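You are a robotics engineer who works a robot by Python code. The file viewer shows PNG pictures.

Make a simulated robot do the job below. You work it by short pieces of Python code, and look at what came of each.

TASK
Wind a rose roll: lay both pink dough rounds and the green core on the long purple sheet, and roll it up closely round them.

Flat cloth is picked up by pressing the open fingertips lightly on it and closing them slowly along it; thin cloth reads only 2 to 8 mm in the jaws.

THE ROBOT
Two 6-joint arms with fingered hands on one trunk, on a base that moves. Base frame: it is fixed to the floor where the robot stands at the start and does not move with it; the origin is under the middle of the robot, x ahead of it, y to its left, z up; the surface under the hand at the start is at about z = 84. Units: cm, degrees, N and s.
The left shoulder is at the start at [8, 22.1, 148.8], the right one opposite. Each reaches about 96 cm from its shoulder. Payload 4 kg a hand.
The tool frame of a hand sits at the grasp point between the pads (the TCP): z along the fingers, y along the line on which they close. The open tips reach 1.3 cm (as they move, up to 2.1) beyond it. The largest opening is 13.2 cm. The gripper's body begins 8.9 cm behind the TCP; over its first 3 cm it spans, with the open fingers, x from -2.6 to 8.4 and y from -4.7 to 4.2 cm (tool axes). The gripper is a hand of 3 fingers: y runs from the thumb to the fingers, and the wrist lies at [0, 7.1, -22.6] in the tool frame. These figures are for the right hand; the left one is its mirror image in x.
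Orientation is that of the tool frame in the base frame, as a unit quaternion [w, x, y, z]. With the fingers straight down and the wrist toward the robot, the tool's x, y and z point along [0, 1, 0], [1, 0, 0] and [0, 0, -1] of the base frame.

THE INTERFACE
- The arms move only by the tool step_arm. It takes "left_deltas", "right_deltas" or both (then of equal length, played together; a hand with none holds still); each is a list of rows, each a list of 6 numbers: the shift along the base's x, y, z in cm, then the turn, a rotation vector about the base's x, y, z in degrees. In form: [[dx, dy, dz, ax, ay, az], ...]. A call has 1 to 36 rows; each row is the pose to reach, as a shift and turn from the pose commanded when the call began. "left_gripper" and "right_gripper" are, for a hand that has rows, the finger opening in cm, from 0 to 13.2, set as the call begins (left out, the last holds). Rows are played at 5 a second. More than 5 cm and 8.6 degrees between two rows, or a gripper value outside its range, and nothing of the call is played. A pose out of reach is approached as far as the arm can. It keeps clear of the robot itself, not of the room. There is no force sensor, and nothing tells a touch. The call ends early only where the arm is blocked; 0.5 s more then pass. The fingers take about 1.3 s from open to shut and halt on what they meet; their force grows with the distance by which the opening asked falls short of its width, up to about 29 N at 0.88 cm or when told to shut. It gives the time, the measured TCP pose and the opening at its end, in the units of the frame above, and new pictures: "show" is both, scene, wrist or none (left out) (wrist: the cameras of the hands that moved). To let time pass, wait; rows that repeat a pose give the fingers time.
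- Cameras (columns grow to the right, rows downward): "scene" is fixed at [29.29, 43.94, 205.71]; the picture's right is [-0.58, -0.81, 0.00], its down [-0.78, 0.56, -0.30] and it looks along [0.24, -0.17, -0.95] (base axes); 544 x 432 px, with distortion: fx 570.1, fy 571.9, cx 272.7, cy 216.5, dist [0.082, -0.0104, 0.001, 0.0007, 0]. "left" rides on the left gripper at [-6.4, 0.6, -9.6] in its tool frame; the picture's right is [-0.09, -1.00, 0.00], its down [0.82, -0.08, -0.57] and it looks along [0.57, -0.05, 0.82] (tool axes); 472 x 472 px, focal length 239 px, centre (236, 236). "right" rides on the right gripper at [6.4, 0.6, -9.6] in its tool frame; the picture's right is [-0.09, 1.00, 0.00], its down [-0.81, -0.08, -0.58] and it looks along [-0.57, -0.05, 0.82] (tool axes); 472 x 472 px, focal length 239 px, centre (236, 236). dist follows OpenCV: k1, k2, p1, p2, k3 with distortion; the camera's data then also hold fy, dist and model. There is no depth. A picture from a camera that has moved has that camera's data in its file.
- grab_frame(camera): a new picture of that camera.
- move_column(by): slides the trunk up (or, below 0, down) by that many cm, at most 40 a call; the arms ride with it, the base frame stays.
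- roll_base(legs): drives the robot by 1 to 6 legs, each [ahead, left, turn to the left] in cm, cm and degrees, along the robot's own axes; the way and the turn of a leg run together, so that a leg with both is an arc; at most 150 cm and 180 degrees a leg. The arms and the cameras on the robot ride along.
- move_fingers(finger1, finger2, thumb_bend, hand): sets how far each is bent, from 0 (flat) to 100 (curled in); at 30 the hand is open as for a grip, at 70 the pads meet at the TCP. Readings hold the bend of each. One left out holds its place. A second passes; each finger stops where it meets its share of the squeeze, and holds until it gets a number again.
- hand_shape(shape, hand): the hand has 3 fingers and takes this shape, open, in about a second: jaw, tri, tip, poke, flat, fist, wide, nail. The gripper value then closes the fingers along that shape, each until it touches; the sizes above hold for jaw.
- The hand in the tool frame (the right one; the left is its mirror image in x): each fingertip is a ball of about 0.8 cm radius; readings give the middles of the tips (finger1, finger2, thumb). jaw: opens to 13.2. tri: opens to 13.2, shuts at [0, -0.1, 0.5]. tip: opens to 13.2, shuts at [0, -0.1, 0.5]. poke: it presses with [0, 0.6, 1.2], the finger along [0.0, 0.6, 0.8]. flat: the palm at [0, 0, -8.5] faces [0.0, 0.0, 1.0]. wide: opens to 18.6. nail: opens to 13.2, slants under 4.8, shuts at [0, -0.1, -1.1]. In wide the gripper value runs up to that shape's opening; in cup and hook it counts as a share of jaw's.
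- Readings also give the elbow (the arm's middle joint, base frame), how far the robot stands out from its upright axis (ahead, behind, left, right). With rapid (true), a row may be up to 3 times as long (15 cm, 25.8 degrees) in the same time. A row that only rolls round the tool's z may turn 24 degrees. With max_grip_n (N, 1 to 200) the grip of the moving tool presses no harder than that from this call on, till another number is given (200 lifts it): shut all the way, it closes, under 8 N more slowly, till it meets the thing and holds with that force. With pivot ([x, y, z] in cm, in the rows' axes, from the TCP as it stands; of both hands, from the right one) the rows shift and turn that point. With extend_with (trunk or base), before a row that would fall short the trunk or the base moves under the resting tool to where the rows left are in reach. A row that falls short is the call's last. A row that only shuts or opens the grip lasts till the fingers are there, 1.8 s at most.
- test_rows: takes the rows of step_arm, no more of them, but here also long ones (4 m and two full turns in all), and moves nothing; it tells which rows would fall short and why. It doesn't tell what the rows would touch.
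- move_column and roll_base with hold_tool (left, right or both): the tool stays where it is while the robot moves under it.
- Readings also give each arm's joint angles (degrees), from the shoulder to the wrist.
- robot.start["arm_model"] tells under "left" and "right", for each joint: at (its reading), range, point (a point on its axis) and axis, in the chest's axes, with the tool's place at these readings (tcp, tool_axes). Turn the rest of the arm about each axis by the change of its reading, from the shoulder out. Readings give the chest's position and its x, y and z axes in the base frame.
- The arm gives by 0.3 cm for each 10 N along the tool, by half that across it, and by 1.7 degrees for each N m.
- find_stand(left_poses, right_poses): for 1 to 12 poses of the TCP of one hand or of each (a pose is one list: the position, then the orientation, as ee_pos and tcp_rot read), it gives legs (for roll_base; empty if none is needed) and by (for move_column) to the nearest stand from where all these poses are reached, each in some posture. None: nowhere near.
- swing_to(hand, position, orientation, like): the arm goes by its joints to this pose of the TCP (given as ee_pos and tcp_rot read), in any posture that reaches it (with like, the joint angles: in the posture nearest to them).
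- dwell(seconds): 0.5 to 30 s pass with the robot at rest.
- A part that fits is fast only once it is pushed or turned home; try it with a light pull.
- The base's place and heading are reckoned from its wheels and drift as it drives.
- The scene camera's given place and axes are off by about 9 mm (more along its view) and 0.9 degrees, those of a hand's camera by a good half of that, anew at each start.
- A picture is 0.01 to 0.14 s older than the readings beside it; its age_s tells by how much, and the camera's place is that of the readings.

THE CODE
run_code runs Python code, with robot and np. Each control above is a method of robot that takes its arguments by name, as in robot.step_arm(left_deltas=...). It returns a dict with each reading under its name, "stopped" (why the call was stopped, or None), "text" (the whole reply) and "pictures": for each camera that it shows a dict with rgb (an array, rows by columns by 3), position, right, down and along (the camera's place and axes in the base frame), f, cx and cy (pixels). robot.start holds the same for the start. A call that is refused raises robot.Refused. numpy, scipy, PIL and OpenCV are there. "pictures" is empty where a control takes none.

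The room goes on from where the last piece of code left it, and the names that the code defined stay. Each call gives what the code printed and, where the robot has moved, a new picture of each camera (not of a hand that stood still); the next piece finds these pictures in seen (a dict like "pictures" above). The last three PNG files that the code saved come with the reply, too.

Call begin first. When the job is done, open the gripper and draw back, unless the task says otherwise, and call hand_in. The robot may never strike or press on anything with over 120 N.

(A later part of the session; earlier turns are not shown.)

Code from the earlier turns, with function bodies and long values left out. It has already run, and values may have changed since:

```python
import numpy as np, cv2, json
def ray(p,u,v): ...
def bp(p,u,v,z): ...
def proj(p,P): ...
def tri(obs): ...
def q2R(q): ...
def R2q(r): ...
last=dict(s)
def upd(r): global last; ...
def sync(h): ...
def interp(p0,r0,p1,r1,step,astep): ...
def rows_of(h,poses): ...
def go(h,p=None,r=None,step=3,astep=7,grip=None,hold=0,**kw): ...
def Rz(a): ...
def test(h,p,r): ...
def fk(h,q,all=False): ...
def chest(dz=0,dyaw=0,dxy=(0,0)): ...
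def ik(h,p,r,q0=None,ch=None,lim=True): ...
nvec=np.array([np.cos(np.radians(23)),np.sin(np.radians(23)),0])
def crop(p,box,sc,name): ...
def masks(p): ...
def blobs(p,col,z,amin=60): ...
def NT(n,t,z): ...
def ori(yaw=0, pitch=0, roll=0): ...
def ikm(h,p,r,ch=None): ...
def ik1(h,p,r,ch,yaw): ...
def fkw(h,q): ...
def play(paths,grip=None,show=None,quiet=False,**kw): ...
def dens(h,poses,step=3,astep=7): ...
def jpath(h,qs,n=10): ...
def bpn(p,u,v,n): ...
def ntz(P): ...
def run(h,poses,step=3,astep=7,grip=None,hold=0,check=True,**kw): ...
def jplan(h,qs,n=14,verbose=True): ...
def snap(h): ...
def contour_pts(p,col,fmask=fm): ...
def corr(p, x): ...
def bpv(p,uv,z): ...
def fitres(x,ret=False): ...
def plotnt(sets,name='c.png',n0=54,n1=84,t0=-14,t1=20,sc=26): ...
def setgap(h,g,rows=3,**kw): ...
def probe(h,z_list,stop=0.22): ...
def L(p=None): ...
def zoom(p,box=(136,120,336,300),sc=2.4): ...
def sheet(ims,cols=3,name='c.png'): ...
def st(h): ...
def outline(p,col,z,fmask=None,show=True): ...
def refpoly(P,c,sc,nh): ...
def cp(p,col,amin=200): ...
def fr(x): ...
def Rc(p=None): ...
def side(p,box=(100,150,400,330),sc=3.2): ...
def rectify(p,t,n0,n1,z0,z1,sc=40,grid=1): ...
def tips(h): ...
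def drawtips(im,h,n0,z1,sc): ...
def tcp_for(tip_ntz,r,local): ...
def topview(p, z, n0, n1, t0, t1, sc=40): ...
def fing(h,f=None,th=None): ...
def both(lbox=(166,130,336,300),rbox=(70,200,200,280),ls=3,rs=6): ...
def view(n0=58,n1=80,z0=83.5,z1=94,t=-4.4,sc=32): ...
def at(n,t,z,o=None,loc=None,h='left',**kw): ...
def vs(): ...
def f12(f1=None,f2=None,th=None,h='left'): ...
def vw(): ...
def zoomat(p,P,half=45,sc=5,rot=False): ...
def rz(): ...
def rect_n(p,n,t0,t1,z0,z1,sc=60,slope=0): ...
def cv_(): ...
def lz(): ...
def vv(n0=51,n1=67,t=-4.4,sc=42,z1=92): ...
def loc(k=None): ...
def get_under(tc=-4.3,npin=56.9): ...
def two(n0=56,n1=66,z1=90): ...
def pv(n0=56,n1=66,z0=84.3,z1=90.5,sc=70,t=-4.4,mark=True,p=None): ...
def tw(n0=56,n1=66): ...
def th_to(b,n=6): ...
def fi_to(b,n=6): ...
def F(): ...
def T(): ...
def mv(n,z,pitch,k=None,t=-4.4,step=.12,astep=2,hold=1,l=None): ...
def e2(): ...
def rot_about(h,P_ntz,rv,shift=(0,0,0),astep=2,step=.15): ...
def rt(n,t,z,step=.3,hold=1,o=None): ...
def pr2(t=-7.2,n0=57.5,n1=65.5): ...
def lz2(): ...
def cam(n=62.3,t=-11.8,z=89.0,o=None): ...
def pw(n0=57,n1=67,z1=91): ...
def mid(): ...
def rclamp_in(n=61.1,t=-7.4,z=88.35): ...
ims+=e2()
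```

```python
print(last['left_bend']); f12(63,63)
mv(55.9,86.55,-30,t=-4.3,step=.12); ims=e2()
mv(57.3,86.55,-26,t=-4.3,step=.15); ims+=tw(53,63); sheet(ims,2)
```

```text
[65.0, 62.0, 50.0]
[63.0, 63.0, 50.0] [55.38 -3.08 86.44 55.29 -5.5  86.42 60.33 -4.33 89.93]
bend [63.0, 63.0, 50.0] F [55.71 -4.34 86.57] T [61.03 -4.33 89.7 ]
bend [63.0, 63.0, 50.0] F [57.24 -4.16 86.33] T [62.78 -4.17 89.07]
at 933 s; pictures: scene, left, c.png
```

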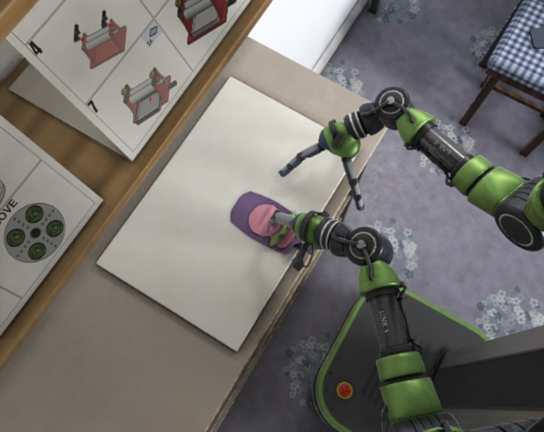

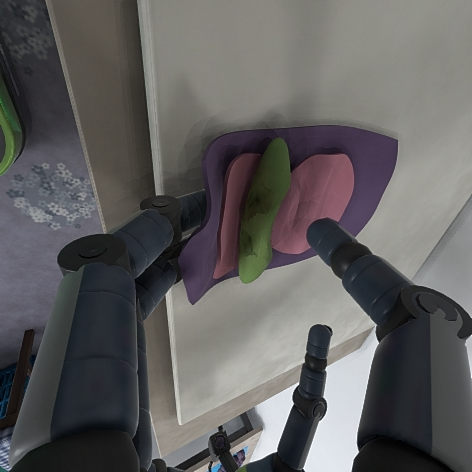

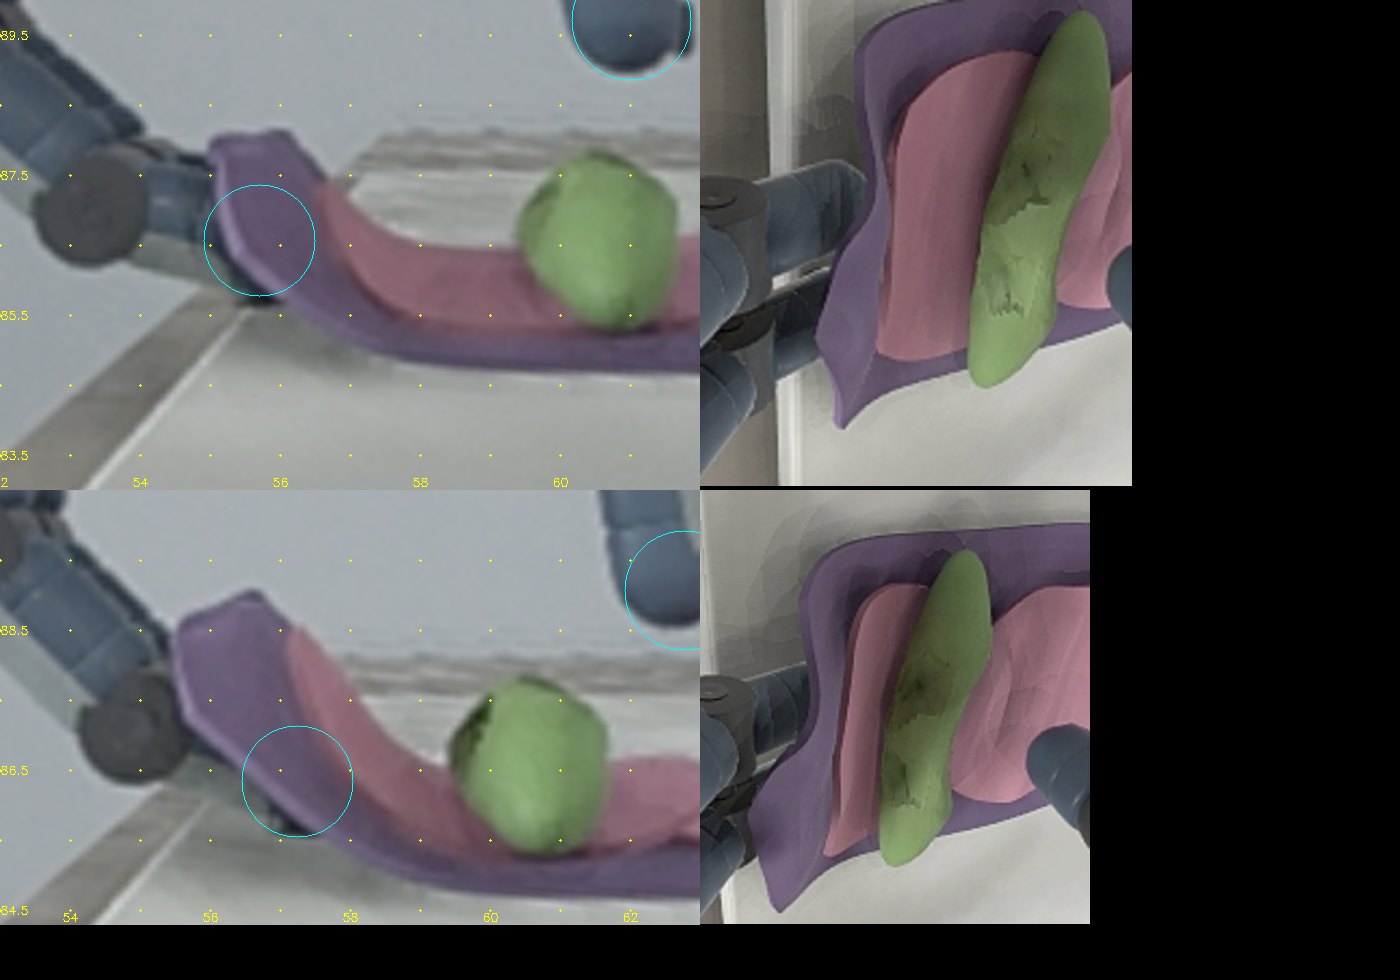

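```python
cam(62.5,-11.8,89.0)
th_to(46)
mv(57.9,87.3,-26,t=-4.3,step=.15); mv(58.5,88.05,-24,t=-4.3,step=.12); ims=pw(56,66)
mv(59.2,88.4,-20,t=-4.3,step=.1); ims+=pw(56,66)
sheet(ims,2)
```

```text
cam [ 62.06 -21.77  88.6 ] [ 52.18 -13.47  88.62  52.21 -12.36  90.69  70.47 -11.56  88.89]
[63.0, 63.0, 46.0] [[-1.14, 2.05, 0.44], [1.21, 1.96, 0.52], [0.02, -4.8, 0.38]] [57.2  -2.97 86.37 57.31 -5.32 86.32 63.33 -4.17 89.4 ]
bend [63.0, 63.0, 46.0] F [57.86 -4.14 87.16] T [63.94 -4.16 90.22]
bend [63.0, 63.0, 46.0] F [58.52 -4.27 87.95] T [64.69 -4.29 90.8 ]
bend [63.0, 63.0, 46.0] F [59.19 -4.26 88.35] T [65.54 -4.28 90.79]
at 943 s; pictures: scene, right, left, c.png
```

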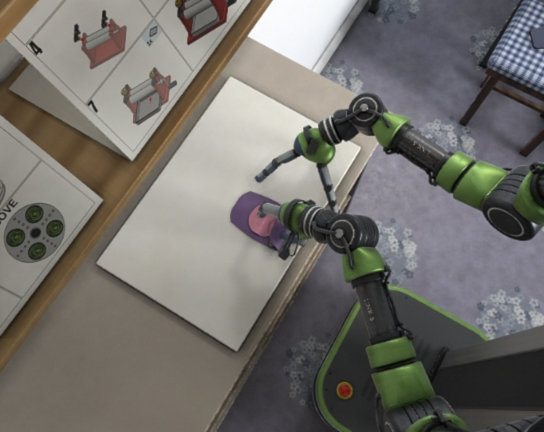

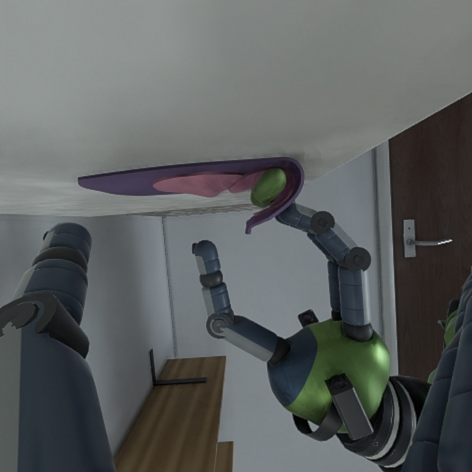

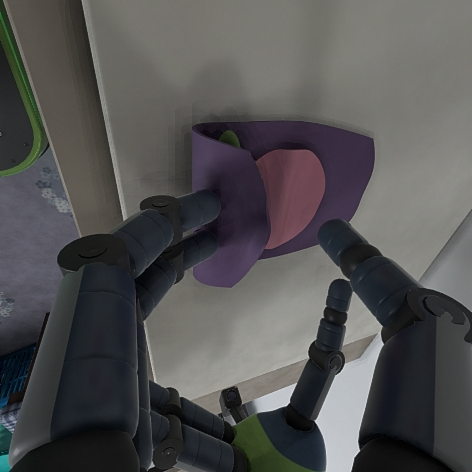

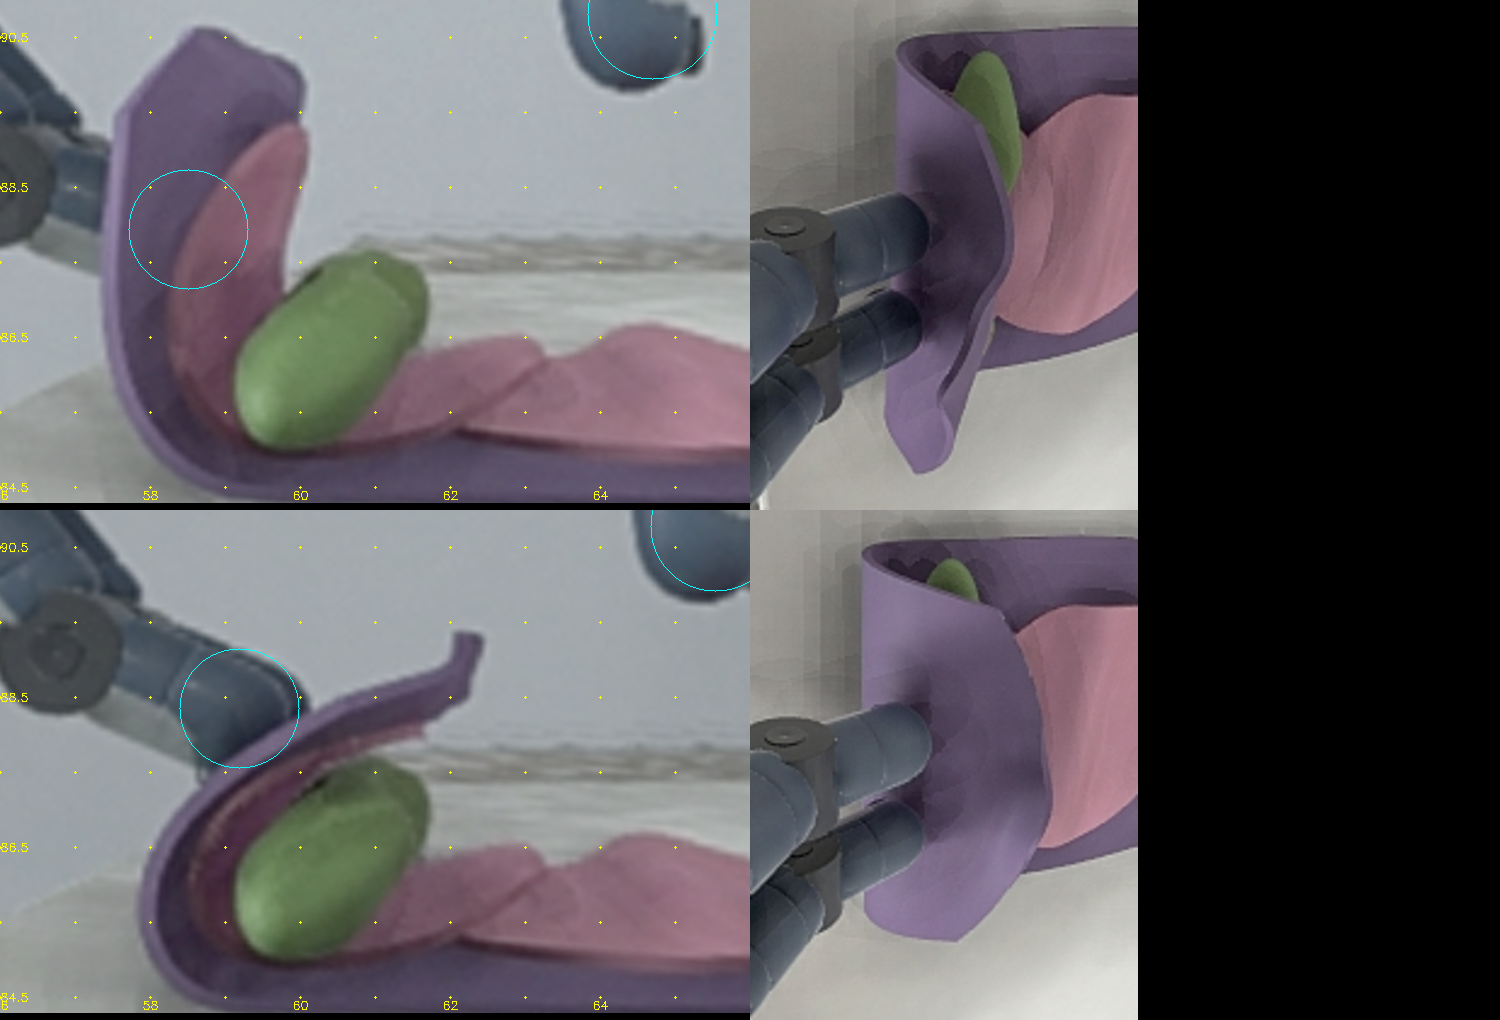

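```python
mv(59.75,88.45,-10,t=-4.3,step=.07,astep=1); ims=pw(56,66)
th_to(54)
mv(60.35,88.5,0,t=-4.3,step=.07,astep=1); ims+=pw(56,66)
sheet(ims,2)
```

```text
bend [63.0, 63.0, 46.0] F [59.72 -4.22 88.32] T [66.41 -4.25 89.59]
[63.0, 63.0, 54.0] [[-1.14, 2.05, 0.44], [1.21, 1.96, 0.52], [0.04, -3.62, 0.43]] [59.69 -3.05 88.36 59.78 -5.4  88.29 65.27 -4.26 89.34]
bend [63.0, 63.0, 54.0] F [60.38 -4.3  88.41] T [66.01 -4.34 88.47]
at 948 s; pictures: scene, left, c.png
```

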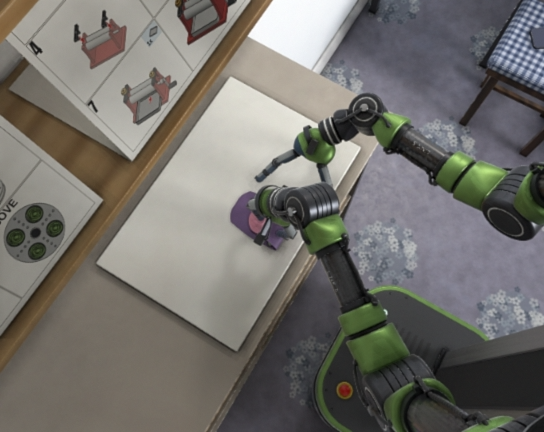

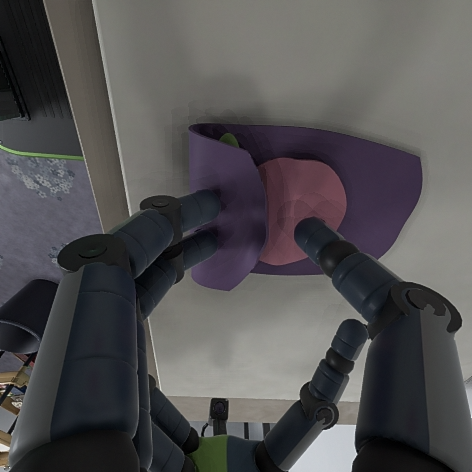

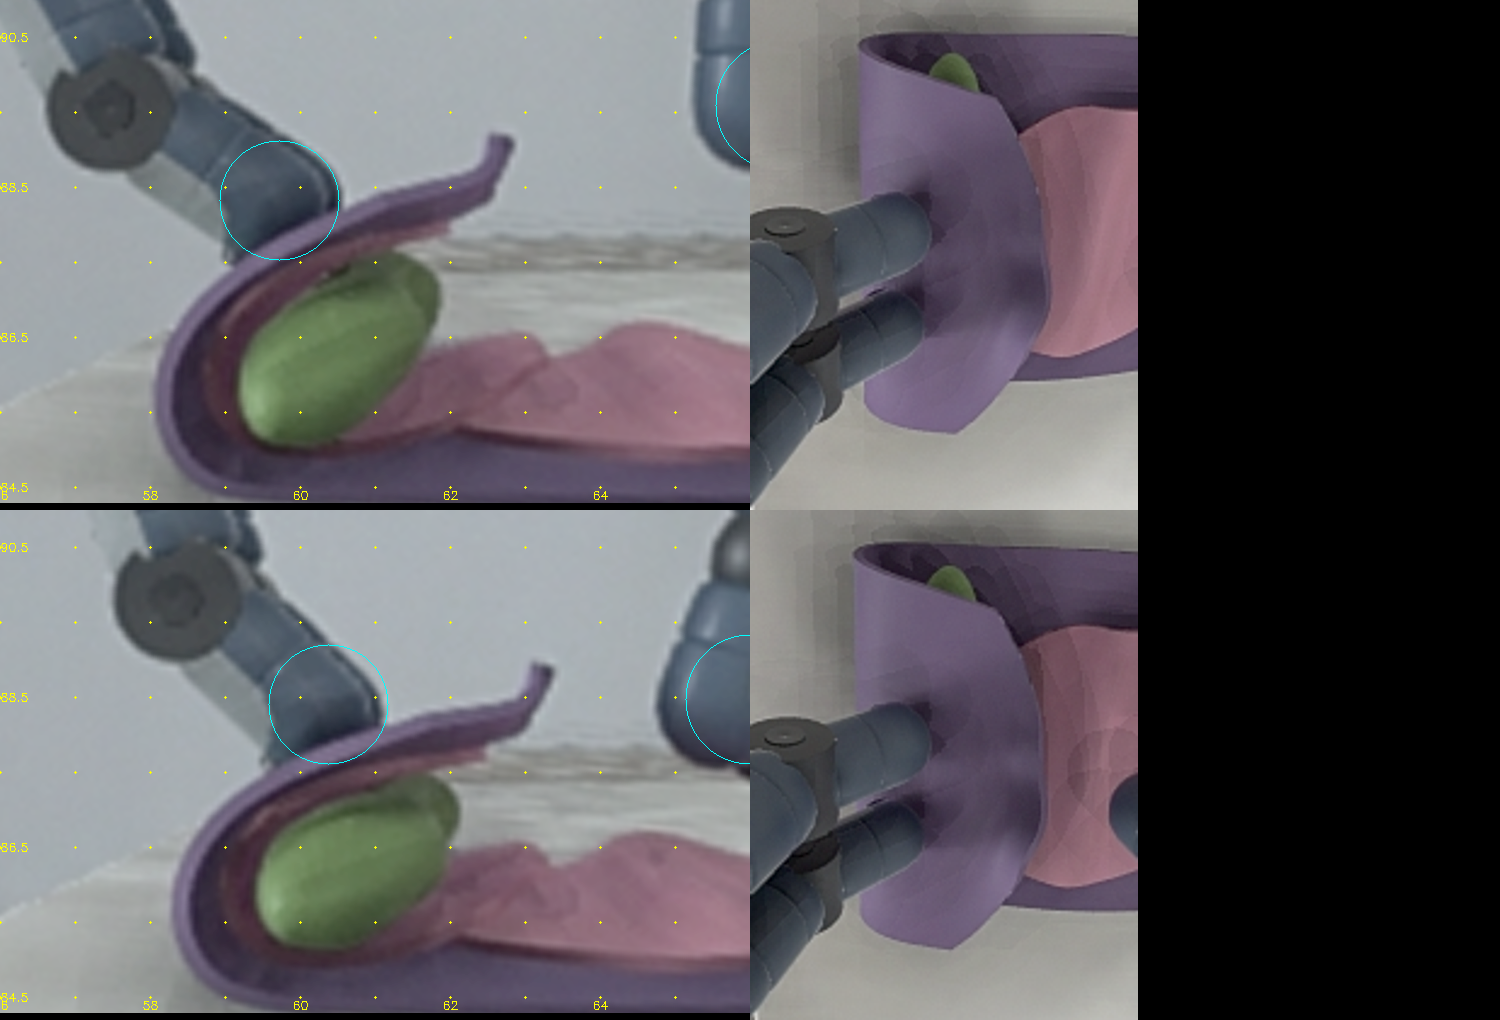

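```python
pl=L(); pr=Rc()
sheet([topview(pl,88.1,56,68,-11,2,48),rectify(pr,-8.6,57,65,84.5,90,80)],2)
```

```text
at 948 s; pictures: c.png
```

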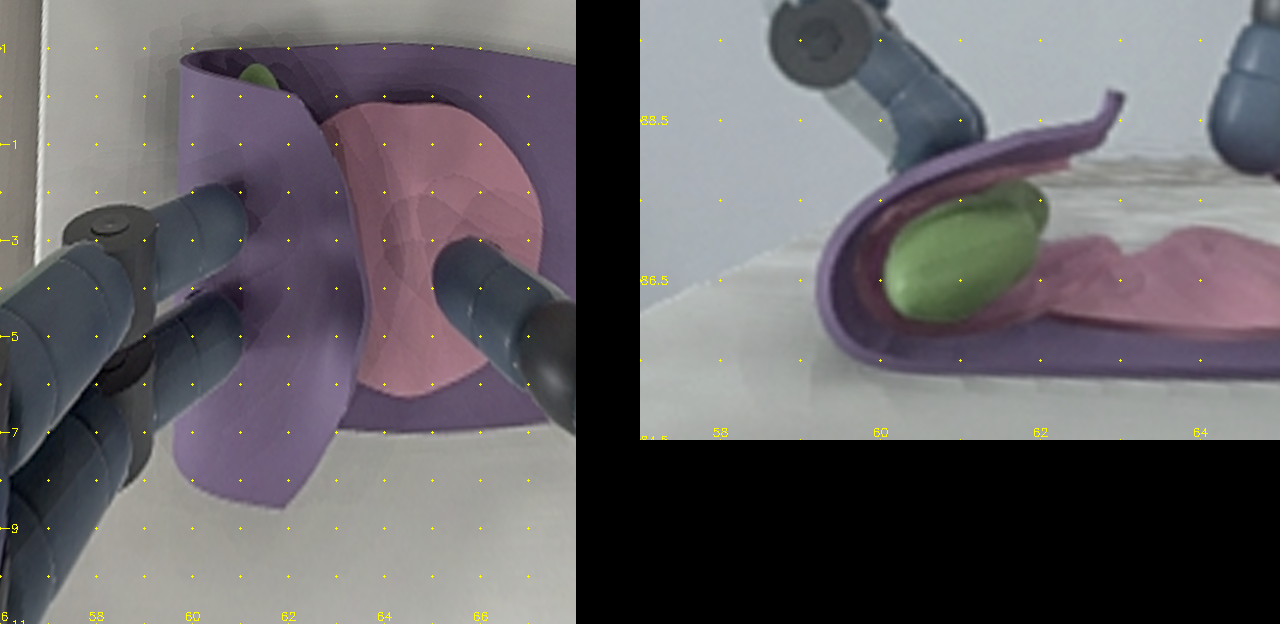

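```python
im=topview(pl,88.4,56,68,-11,2,48)
for c in tips('left'):
    cv2.circle(im,(int((c[0]-56)*48),int((2-c[1])*48)),int(.8*48),(0,255,255),1)
raw=snap('left'); im2=topview(raw,88.4,56,68,-11,2,48)
for c in tips('left'):
    cv2.circle(im2,(int((c[0]-56)*48),int((2-c[1])*48)),int(.8*48),(0,255,255),1)
print(tips('left'),ntz(pl['position']),ntz(raw['position']))
sheet([im,im2],2)
```

```text
[[60.35 -3.12 88.45]
 [60.42 -5.47 88.36]
 [66.01 -4.34 88.47]] [61.33  2.89 98.3 ] [61.71  2.29 98.48]
at 948 s; pictures: c.png
```

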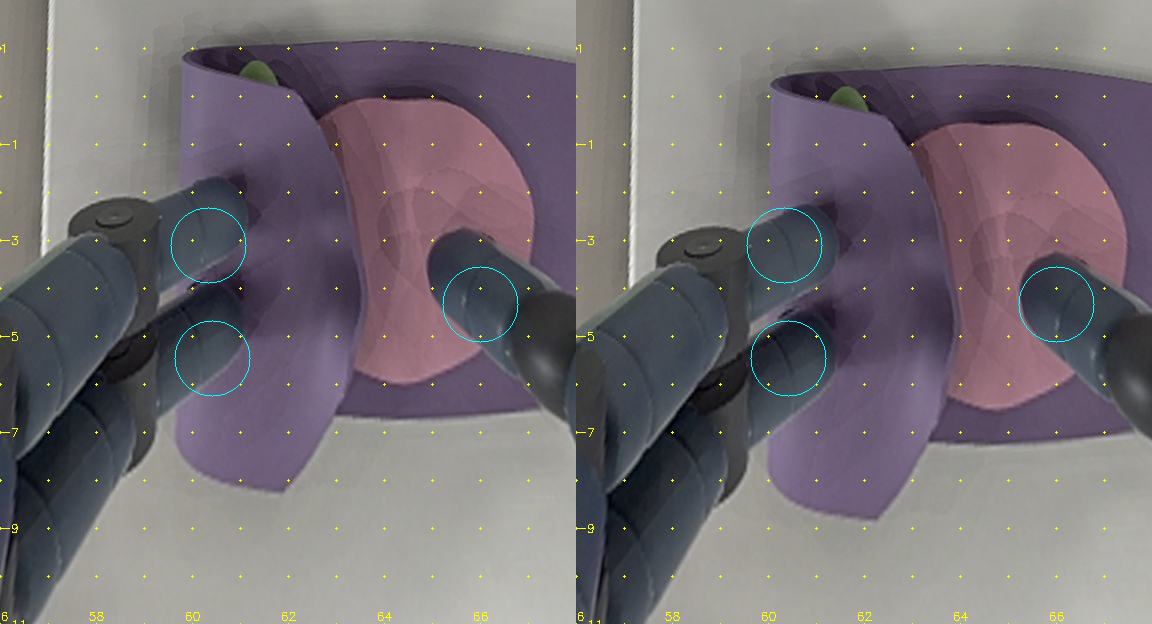

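```python
rclamp_in(60.85,-7.75,88.28)
ims=[pr2(-7.7),lz2()]
mv(60.2,88.9,0,t=-4.4,step=.1)
mv(58.9,88.7,3,t=-4.75,step=.2); fi_to(66)
ims+=[pr2(-7.7),lz2()]
sheet(ims,2)
```

```text
right thumb [60.91 -8.67 89.91] f2 [49.68 -9.51 91.88]
right thumb [60.91 -7.79 89.19] f2 [49.69 -8.63 91.16]
right thumb [61.01 -7.75 88.38] f2 [49.78 -8.57 90.37]
bend [63.0, 63.0, 54.0] F [60.07 -4.4  88.76] T [65.69 -4.45 88.83]
bend [63.0, 63.0, 54.0] F [58.87 -4.61 88.5 ] T [64.49 -4.64 88.25]
[66.0, 66.0, 54.0] [[-1.25, 1.53, 0.52], [1.25, 1.51, 0.52], [0.04, -3.62, 0.43]] [59.35 -3.36 88.47 59.35 -5.86 88.47 64.49 -4.68 88.29]
at 962 s; pictures: scene, right, left, c.png
```

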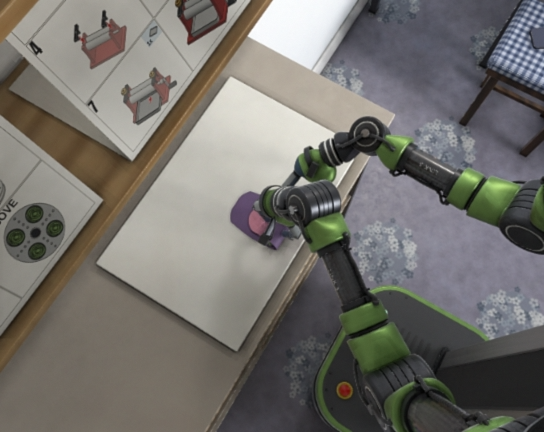

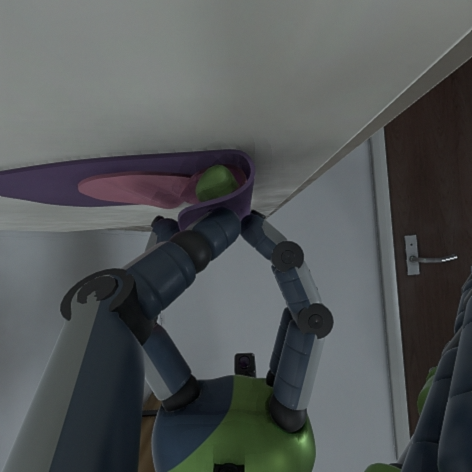

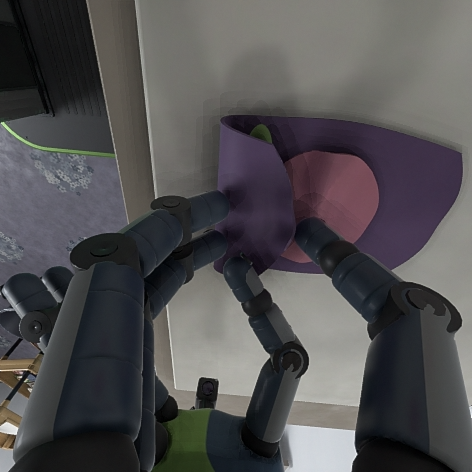

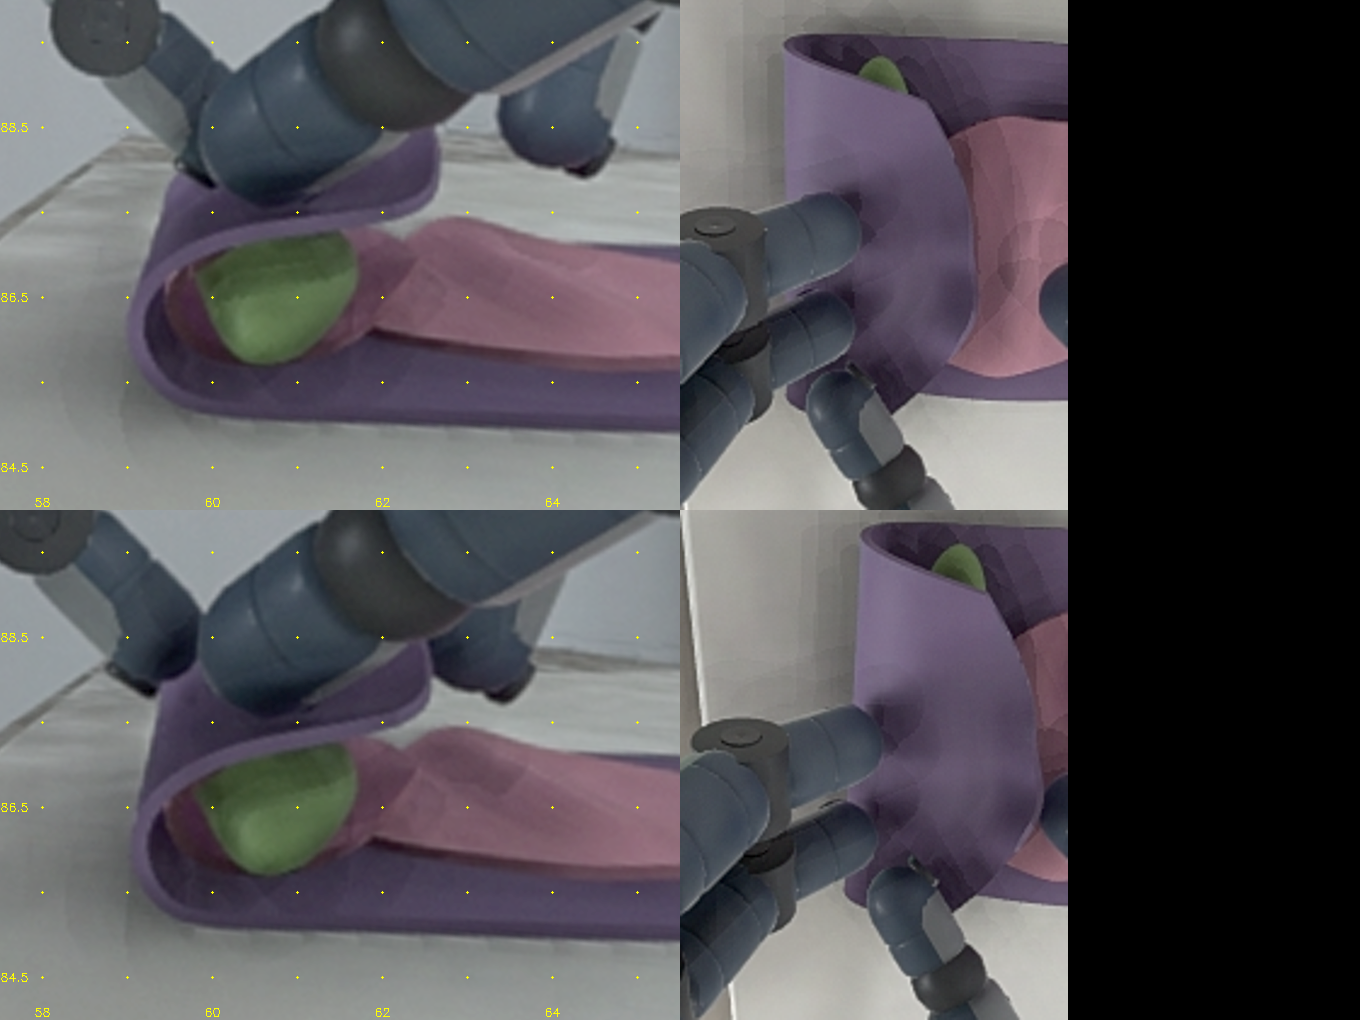

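```python
TC=-4.75
mv(58.9,88.6,-8,t=TC,step=.15,astep=2); mv(59.1,88.45,-26,t=TC,step=.15,astep=2)
th_to(66)
mv(59.2,88.35,-17,t=TC,step=.1,astep=2)
mv(59.55,88.1,-15,t=TC,step=.06,astep=1,hold=2)
ims=[pr2(-7.7),lz2()]
def rout(n=63):
    c=tips('right')[2]
    rt(c[0]+.1,c[1]-.5,c[2]+1.1,step=.15); rt(c[0]+.5,-12.5,max(c[2]+1.3,89.8),step=.6)
    for i in range(2): upd(robot.move_fingers(hand='right',thumb_bend=25.))
    cam(n)
rout(63)
ims+=pw(57,67); sheet(ims,2)
```

```text
bend [66.0, 66.0, 54.0] F [58.75 -4.74 88.37] T [63.83 -4.79 89.17]
bend [66.0, 66.0, 54.0] F [59.08 -4.58 88.49] T [63.66 -4.66 90.82]
[66.0, 66.0, 66.0] [[-1.25, 1.53, 0.52], [1.25, 1.51, 0.52], [0.02, -1.63, 0.37]] [59.07 -3.34 88.48 59.08 -5.84 88.47 61.85 -4.63 89.99]
bend [66.0, 66.0, 66.0] F [59.19 -4.62 88.07] T [62.16 -4.67 89.13]
bend [66.0, 66.0, 66.0] F [59.52 -4.65 87.91] T [62.52 -4.68 88.88]
right thumb [61.16 -8.12 89.34] f2 [49.98 -8.95 91.32]
right thumb [ 61.51 -12.54  89.86] f2 [ 50.33 -13.36  91.84]
cam [ 62.54 -21.9   88.72] [ 52.68 -13.45  88.72  52.73 -12.34  90.79  71.1  -11.68  88.95]
at 980 s; pictures: scene, right, left, c.png
```

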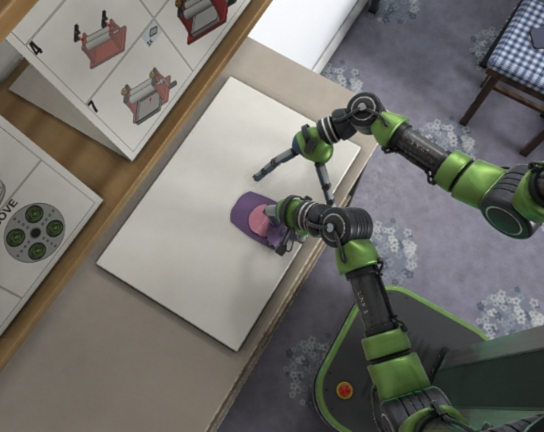

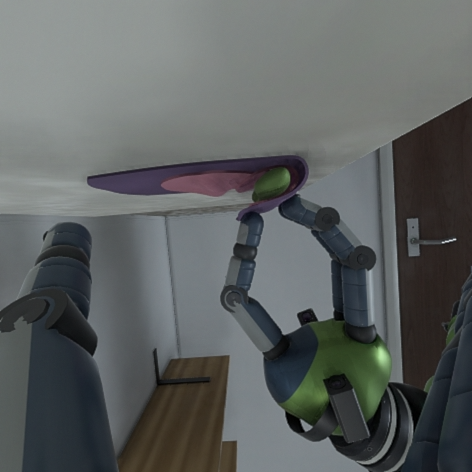

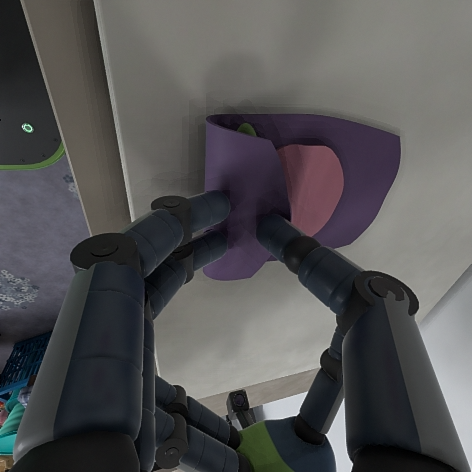

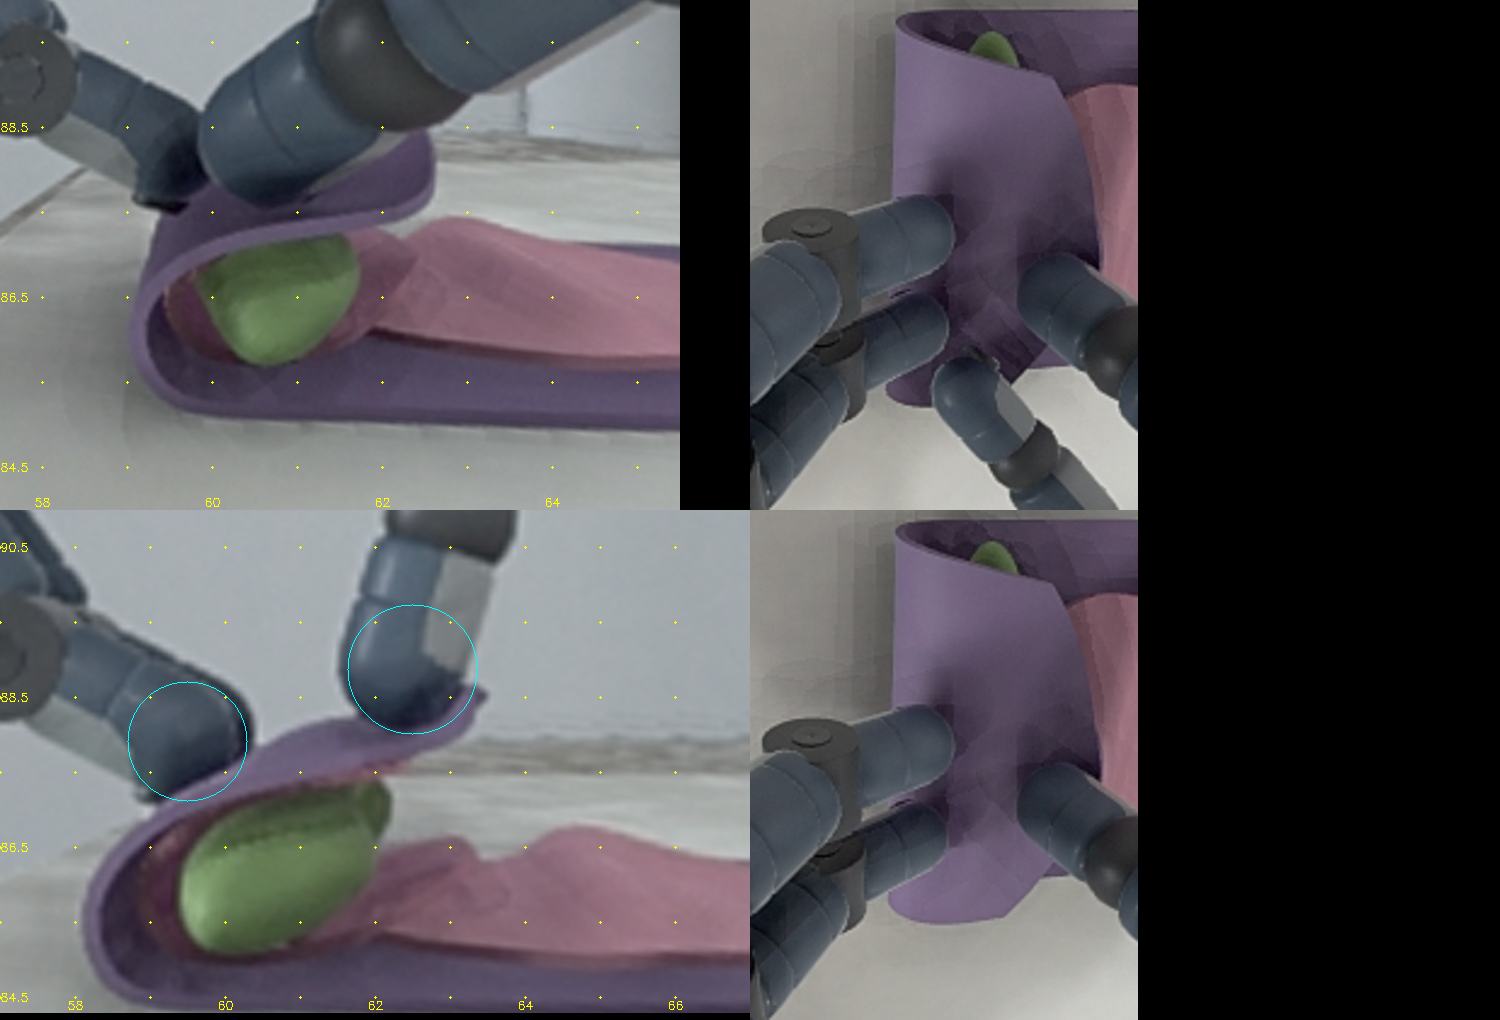

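```python
mv(60.3,88.42,-3,t=TC,step=.06,astep=1); ims=pw(57,67)
mv(60.9,88.62,14,t=TC,step=.06,astep=1); ims+=pw(57,67)
sheet(ims,2)
```

```text
bend [66.0, 66.0, 66.0] F [60.41 -4.67 88.4 ] T [63.55 -4.72 88.72]
bend [66.0, 66.0, 66.0] F [60.87 -4.65 88.45] T [63.97 -4.69 87.84]
at 987 s; pictures: scene, left, c.png
```

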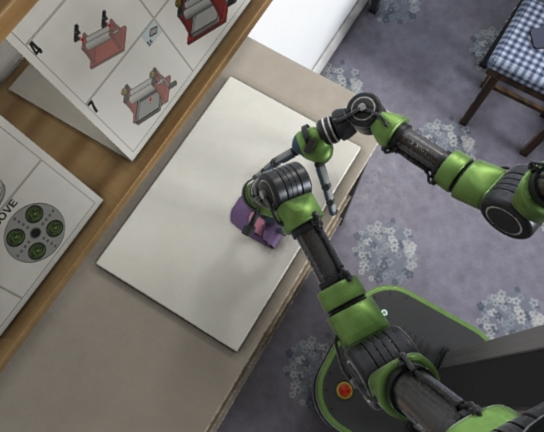

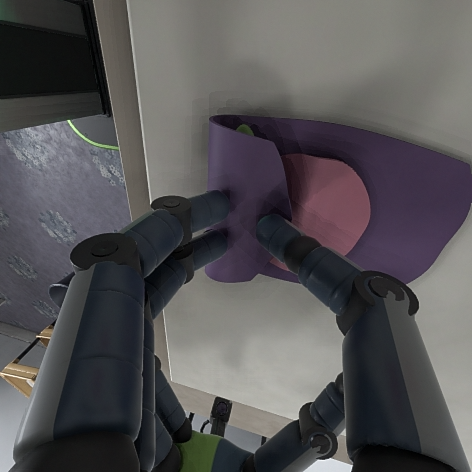

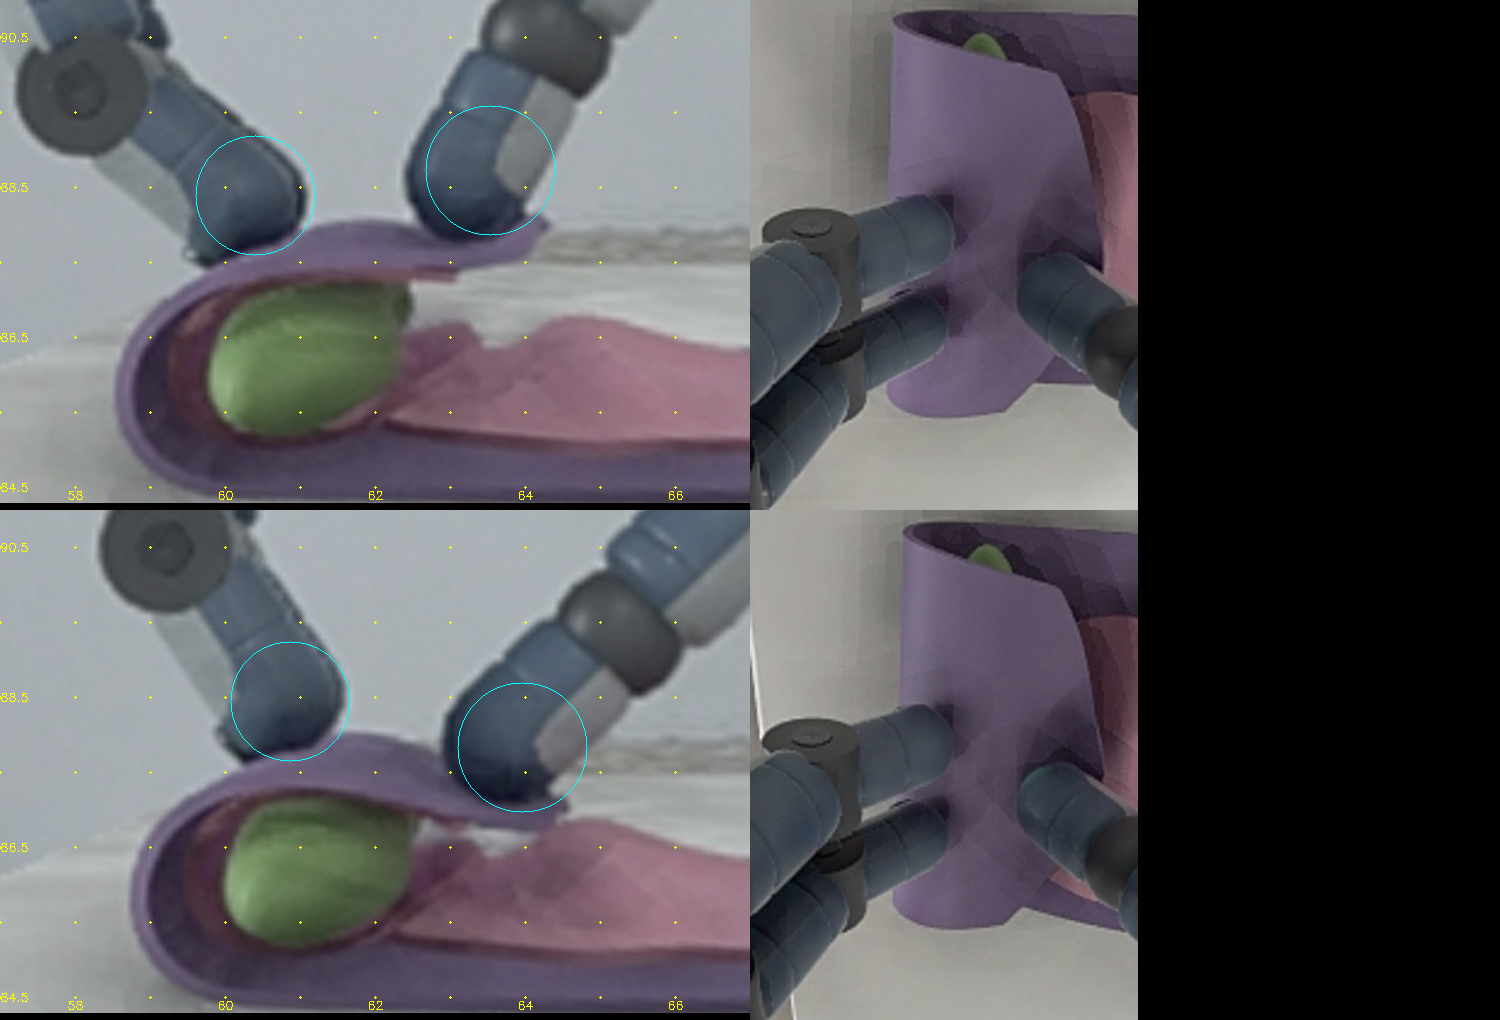

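```python
th_to(64)
mv(60.95,88.62,25,t=TC,step=.06,astep=1,hold=2); ims=pw(57,67)
sheet(ims,2)
```

```text
[66.0, 66.0, 64.0] [[-1.25, 1.53, 0.52], [1.25, 1.51, 0.52], [-0.06, -1.88, 0.37]] [60.87 -3.38 88.47 60.87 -5.88 88.46 64.21 -4.6  87.79]
bend [66.0, 66.0, 64.0] F [61.04 -4.58 88.4 ] T [64.18 -4.56 87.1 ]
at 991 s; pictures: scene, left, c.png
```

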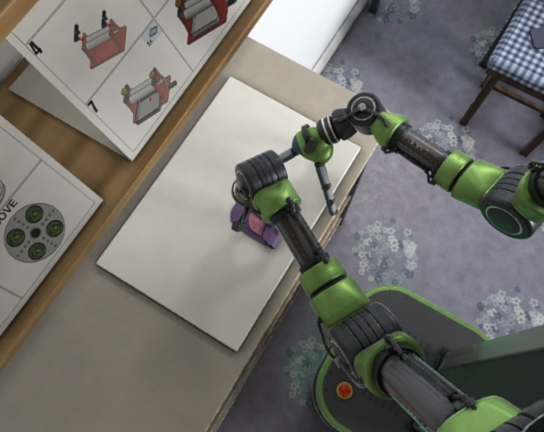

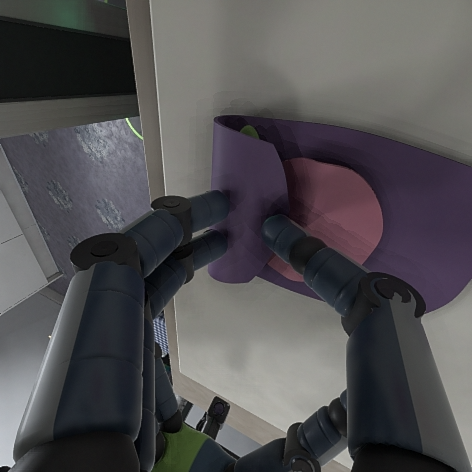

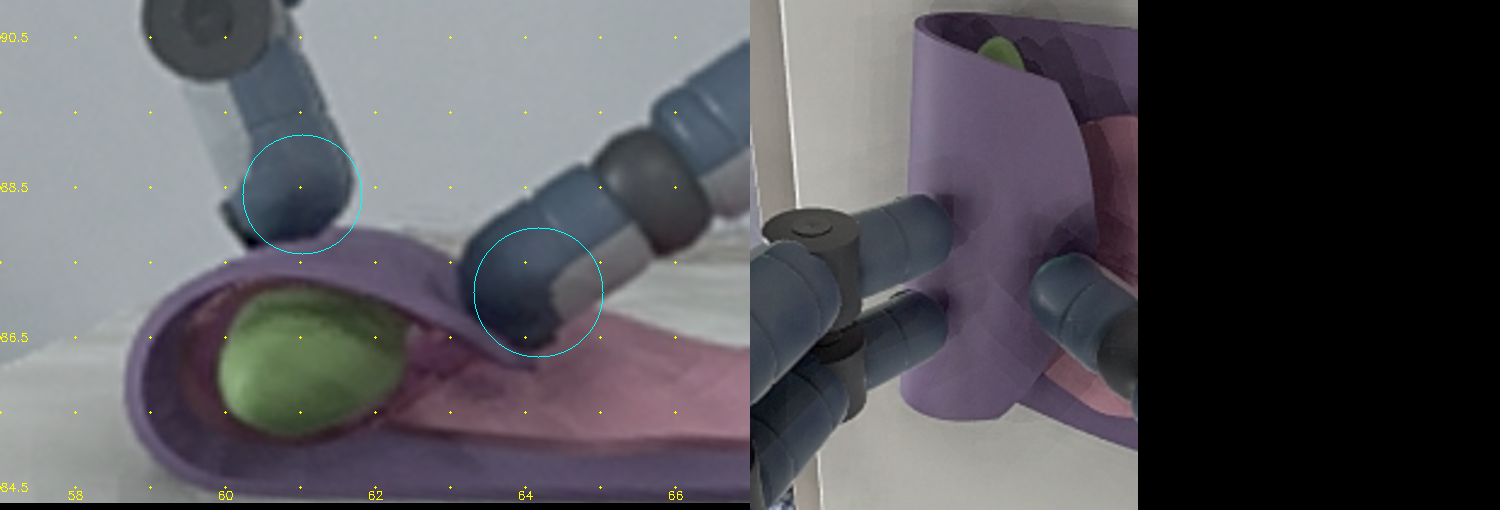

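```python
fi_to(68,1); mv(64.15,87.25,27,k=1,t=TC,step=.06,astep=1); ims=pw(57,67)
fi_to(70,1); mv(64.15,87.25,32,k=1,t=TC,step=.06,astep=1); ims+=pw(57,67)
sheet(ims,2)
```

```text
[67.0, 67.0, 64.0] [[-1.18, 1.2, 0.55], [1.2, 1.14, 0.63], [-0.06, -1.88, 0.37]] [61.32 -3.4  88.24 61.31 -5.78 88.15 64.17 -4.55 87.1 ]
bend [68.0, 67.0, 64.0] F [61.32 -4.6  88.22] T [64.14 -4.55 87.04]
[69.0, 69.0, 64.0] [[-1.2, 0.91, 0.62], [1.21, 0.97, 0.61], [-0.06, -1.88, 0.37]] [61.56 -3.36 88.1  61.49 -5.77 88.13 64.16 -4.52 87.06]
bend [70.0, 69.0, 64.0] F [61.69 -4.62 88.23] T [64.14 -4.61 87.  ]
at 995 s; pictures: scene, left, c.png
```

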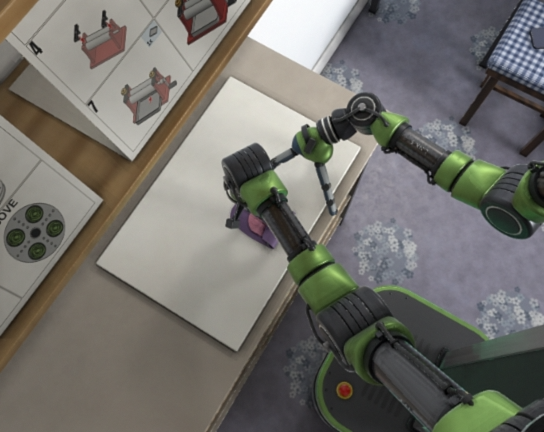

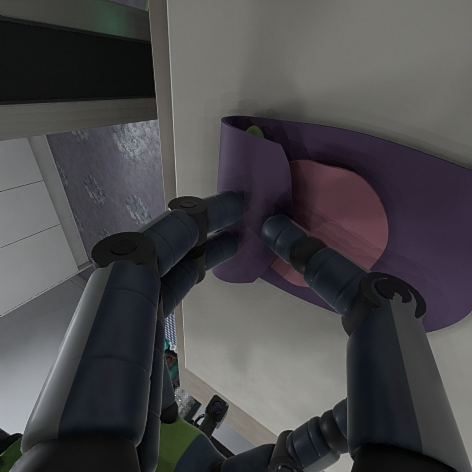

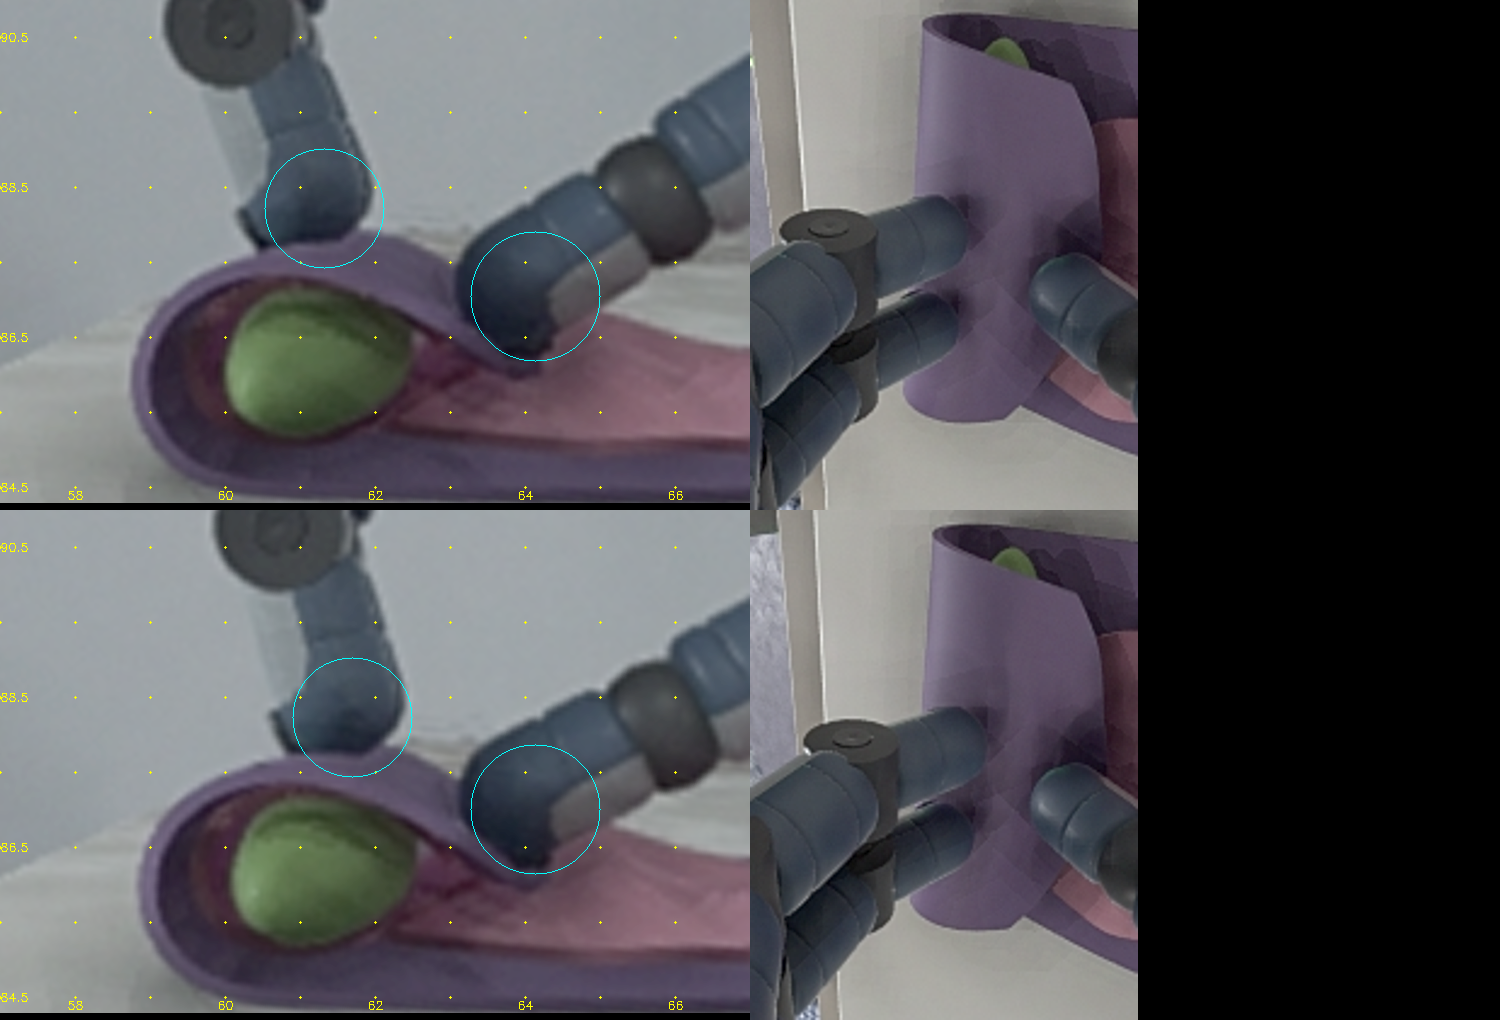

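```python
mv(64.17,87.1,32,k=1,t=TC,step=.05,astep=1,hold=1)
rclamp_in(61.2,-7.9,88.45)
ims=[pr2(-7.7),lz2()]
fi_to(52,4)
mv(64.2,87.05,3,k=1,t=TC,step=.05,astep=1.5,hold=1)
ims+=[pr2(-7.7),lz2()]
sheet(ims,2)
```

```text
bend [70.0, 69.0, 64.0] F [61.74 -4.63 88.29] T [64.06 -4.7  87.13]
right thumb [61.24 -8.97 90.01] f2 [50.09 -9.67 91.97]
right thumb [61.43 -7.98 89.24] f2 [50.28 -8.68 91.2 ]
right thumb [61.22 -7.98 88.53] f2 [50.08 -8.68 90.49]
[52.0, 52.0, 64.0] [[-1.23, 3.64, 0.48], [1.22, 3.73, 0.43], [0.03, -1.73, 0.39]] [59.44 -3.39 89.85 59.37 -5.84 89.94 64.05 -4.69 87.11]
bend [52.0, 52.0, 64.0] F [58.69 -4.59 87.32] T [64.1  -4.67 87.09]
at 1012 s; pictures: scene, right, left, c.png
```

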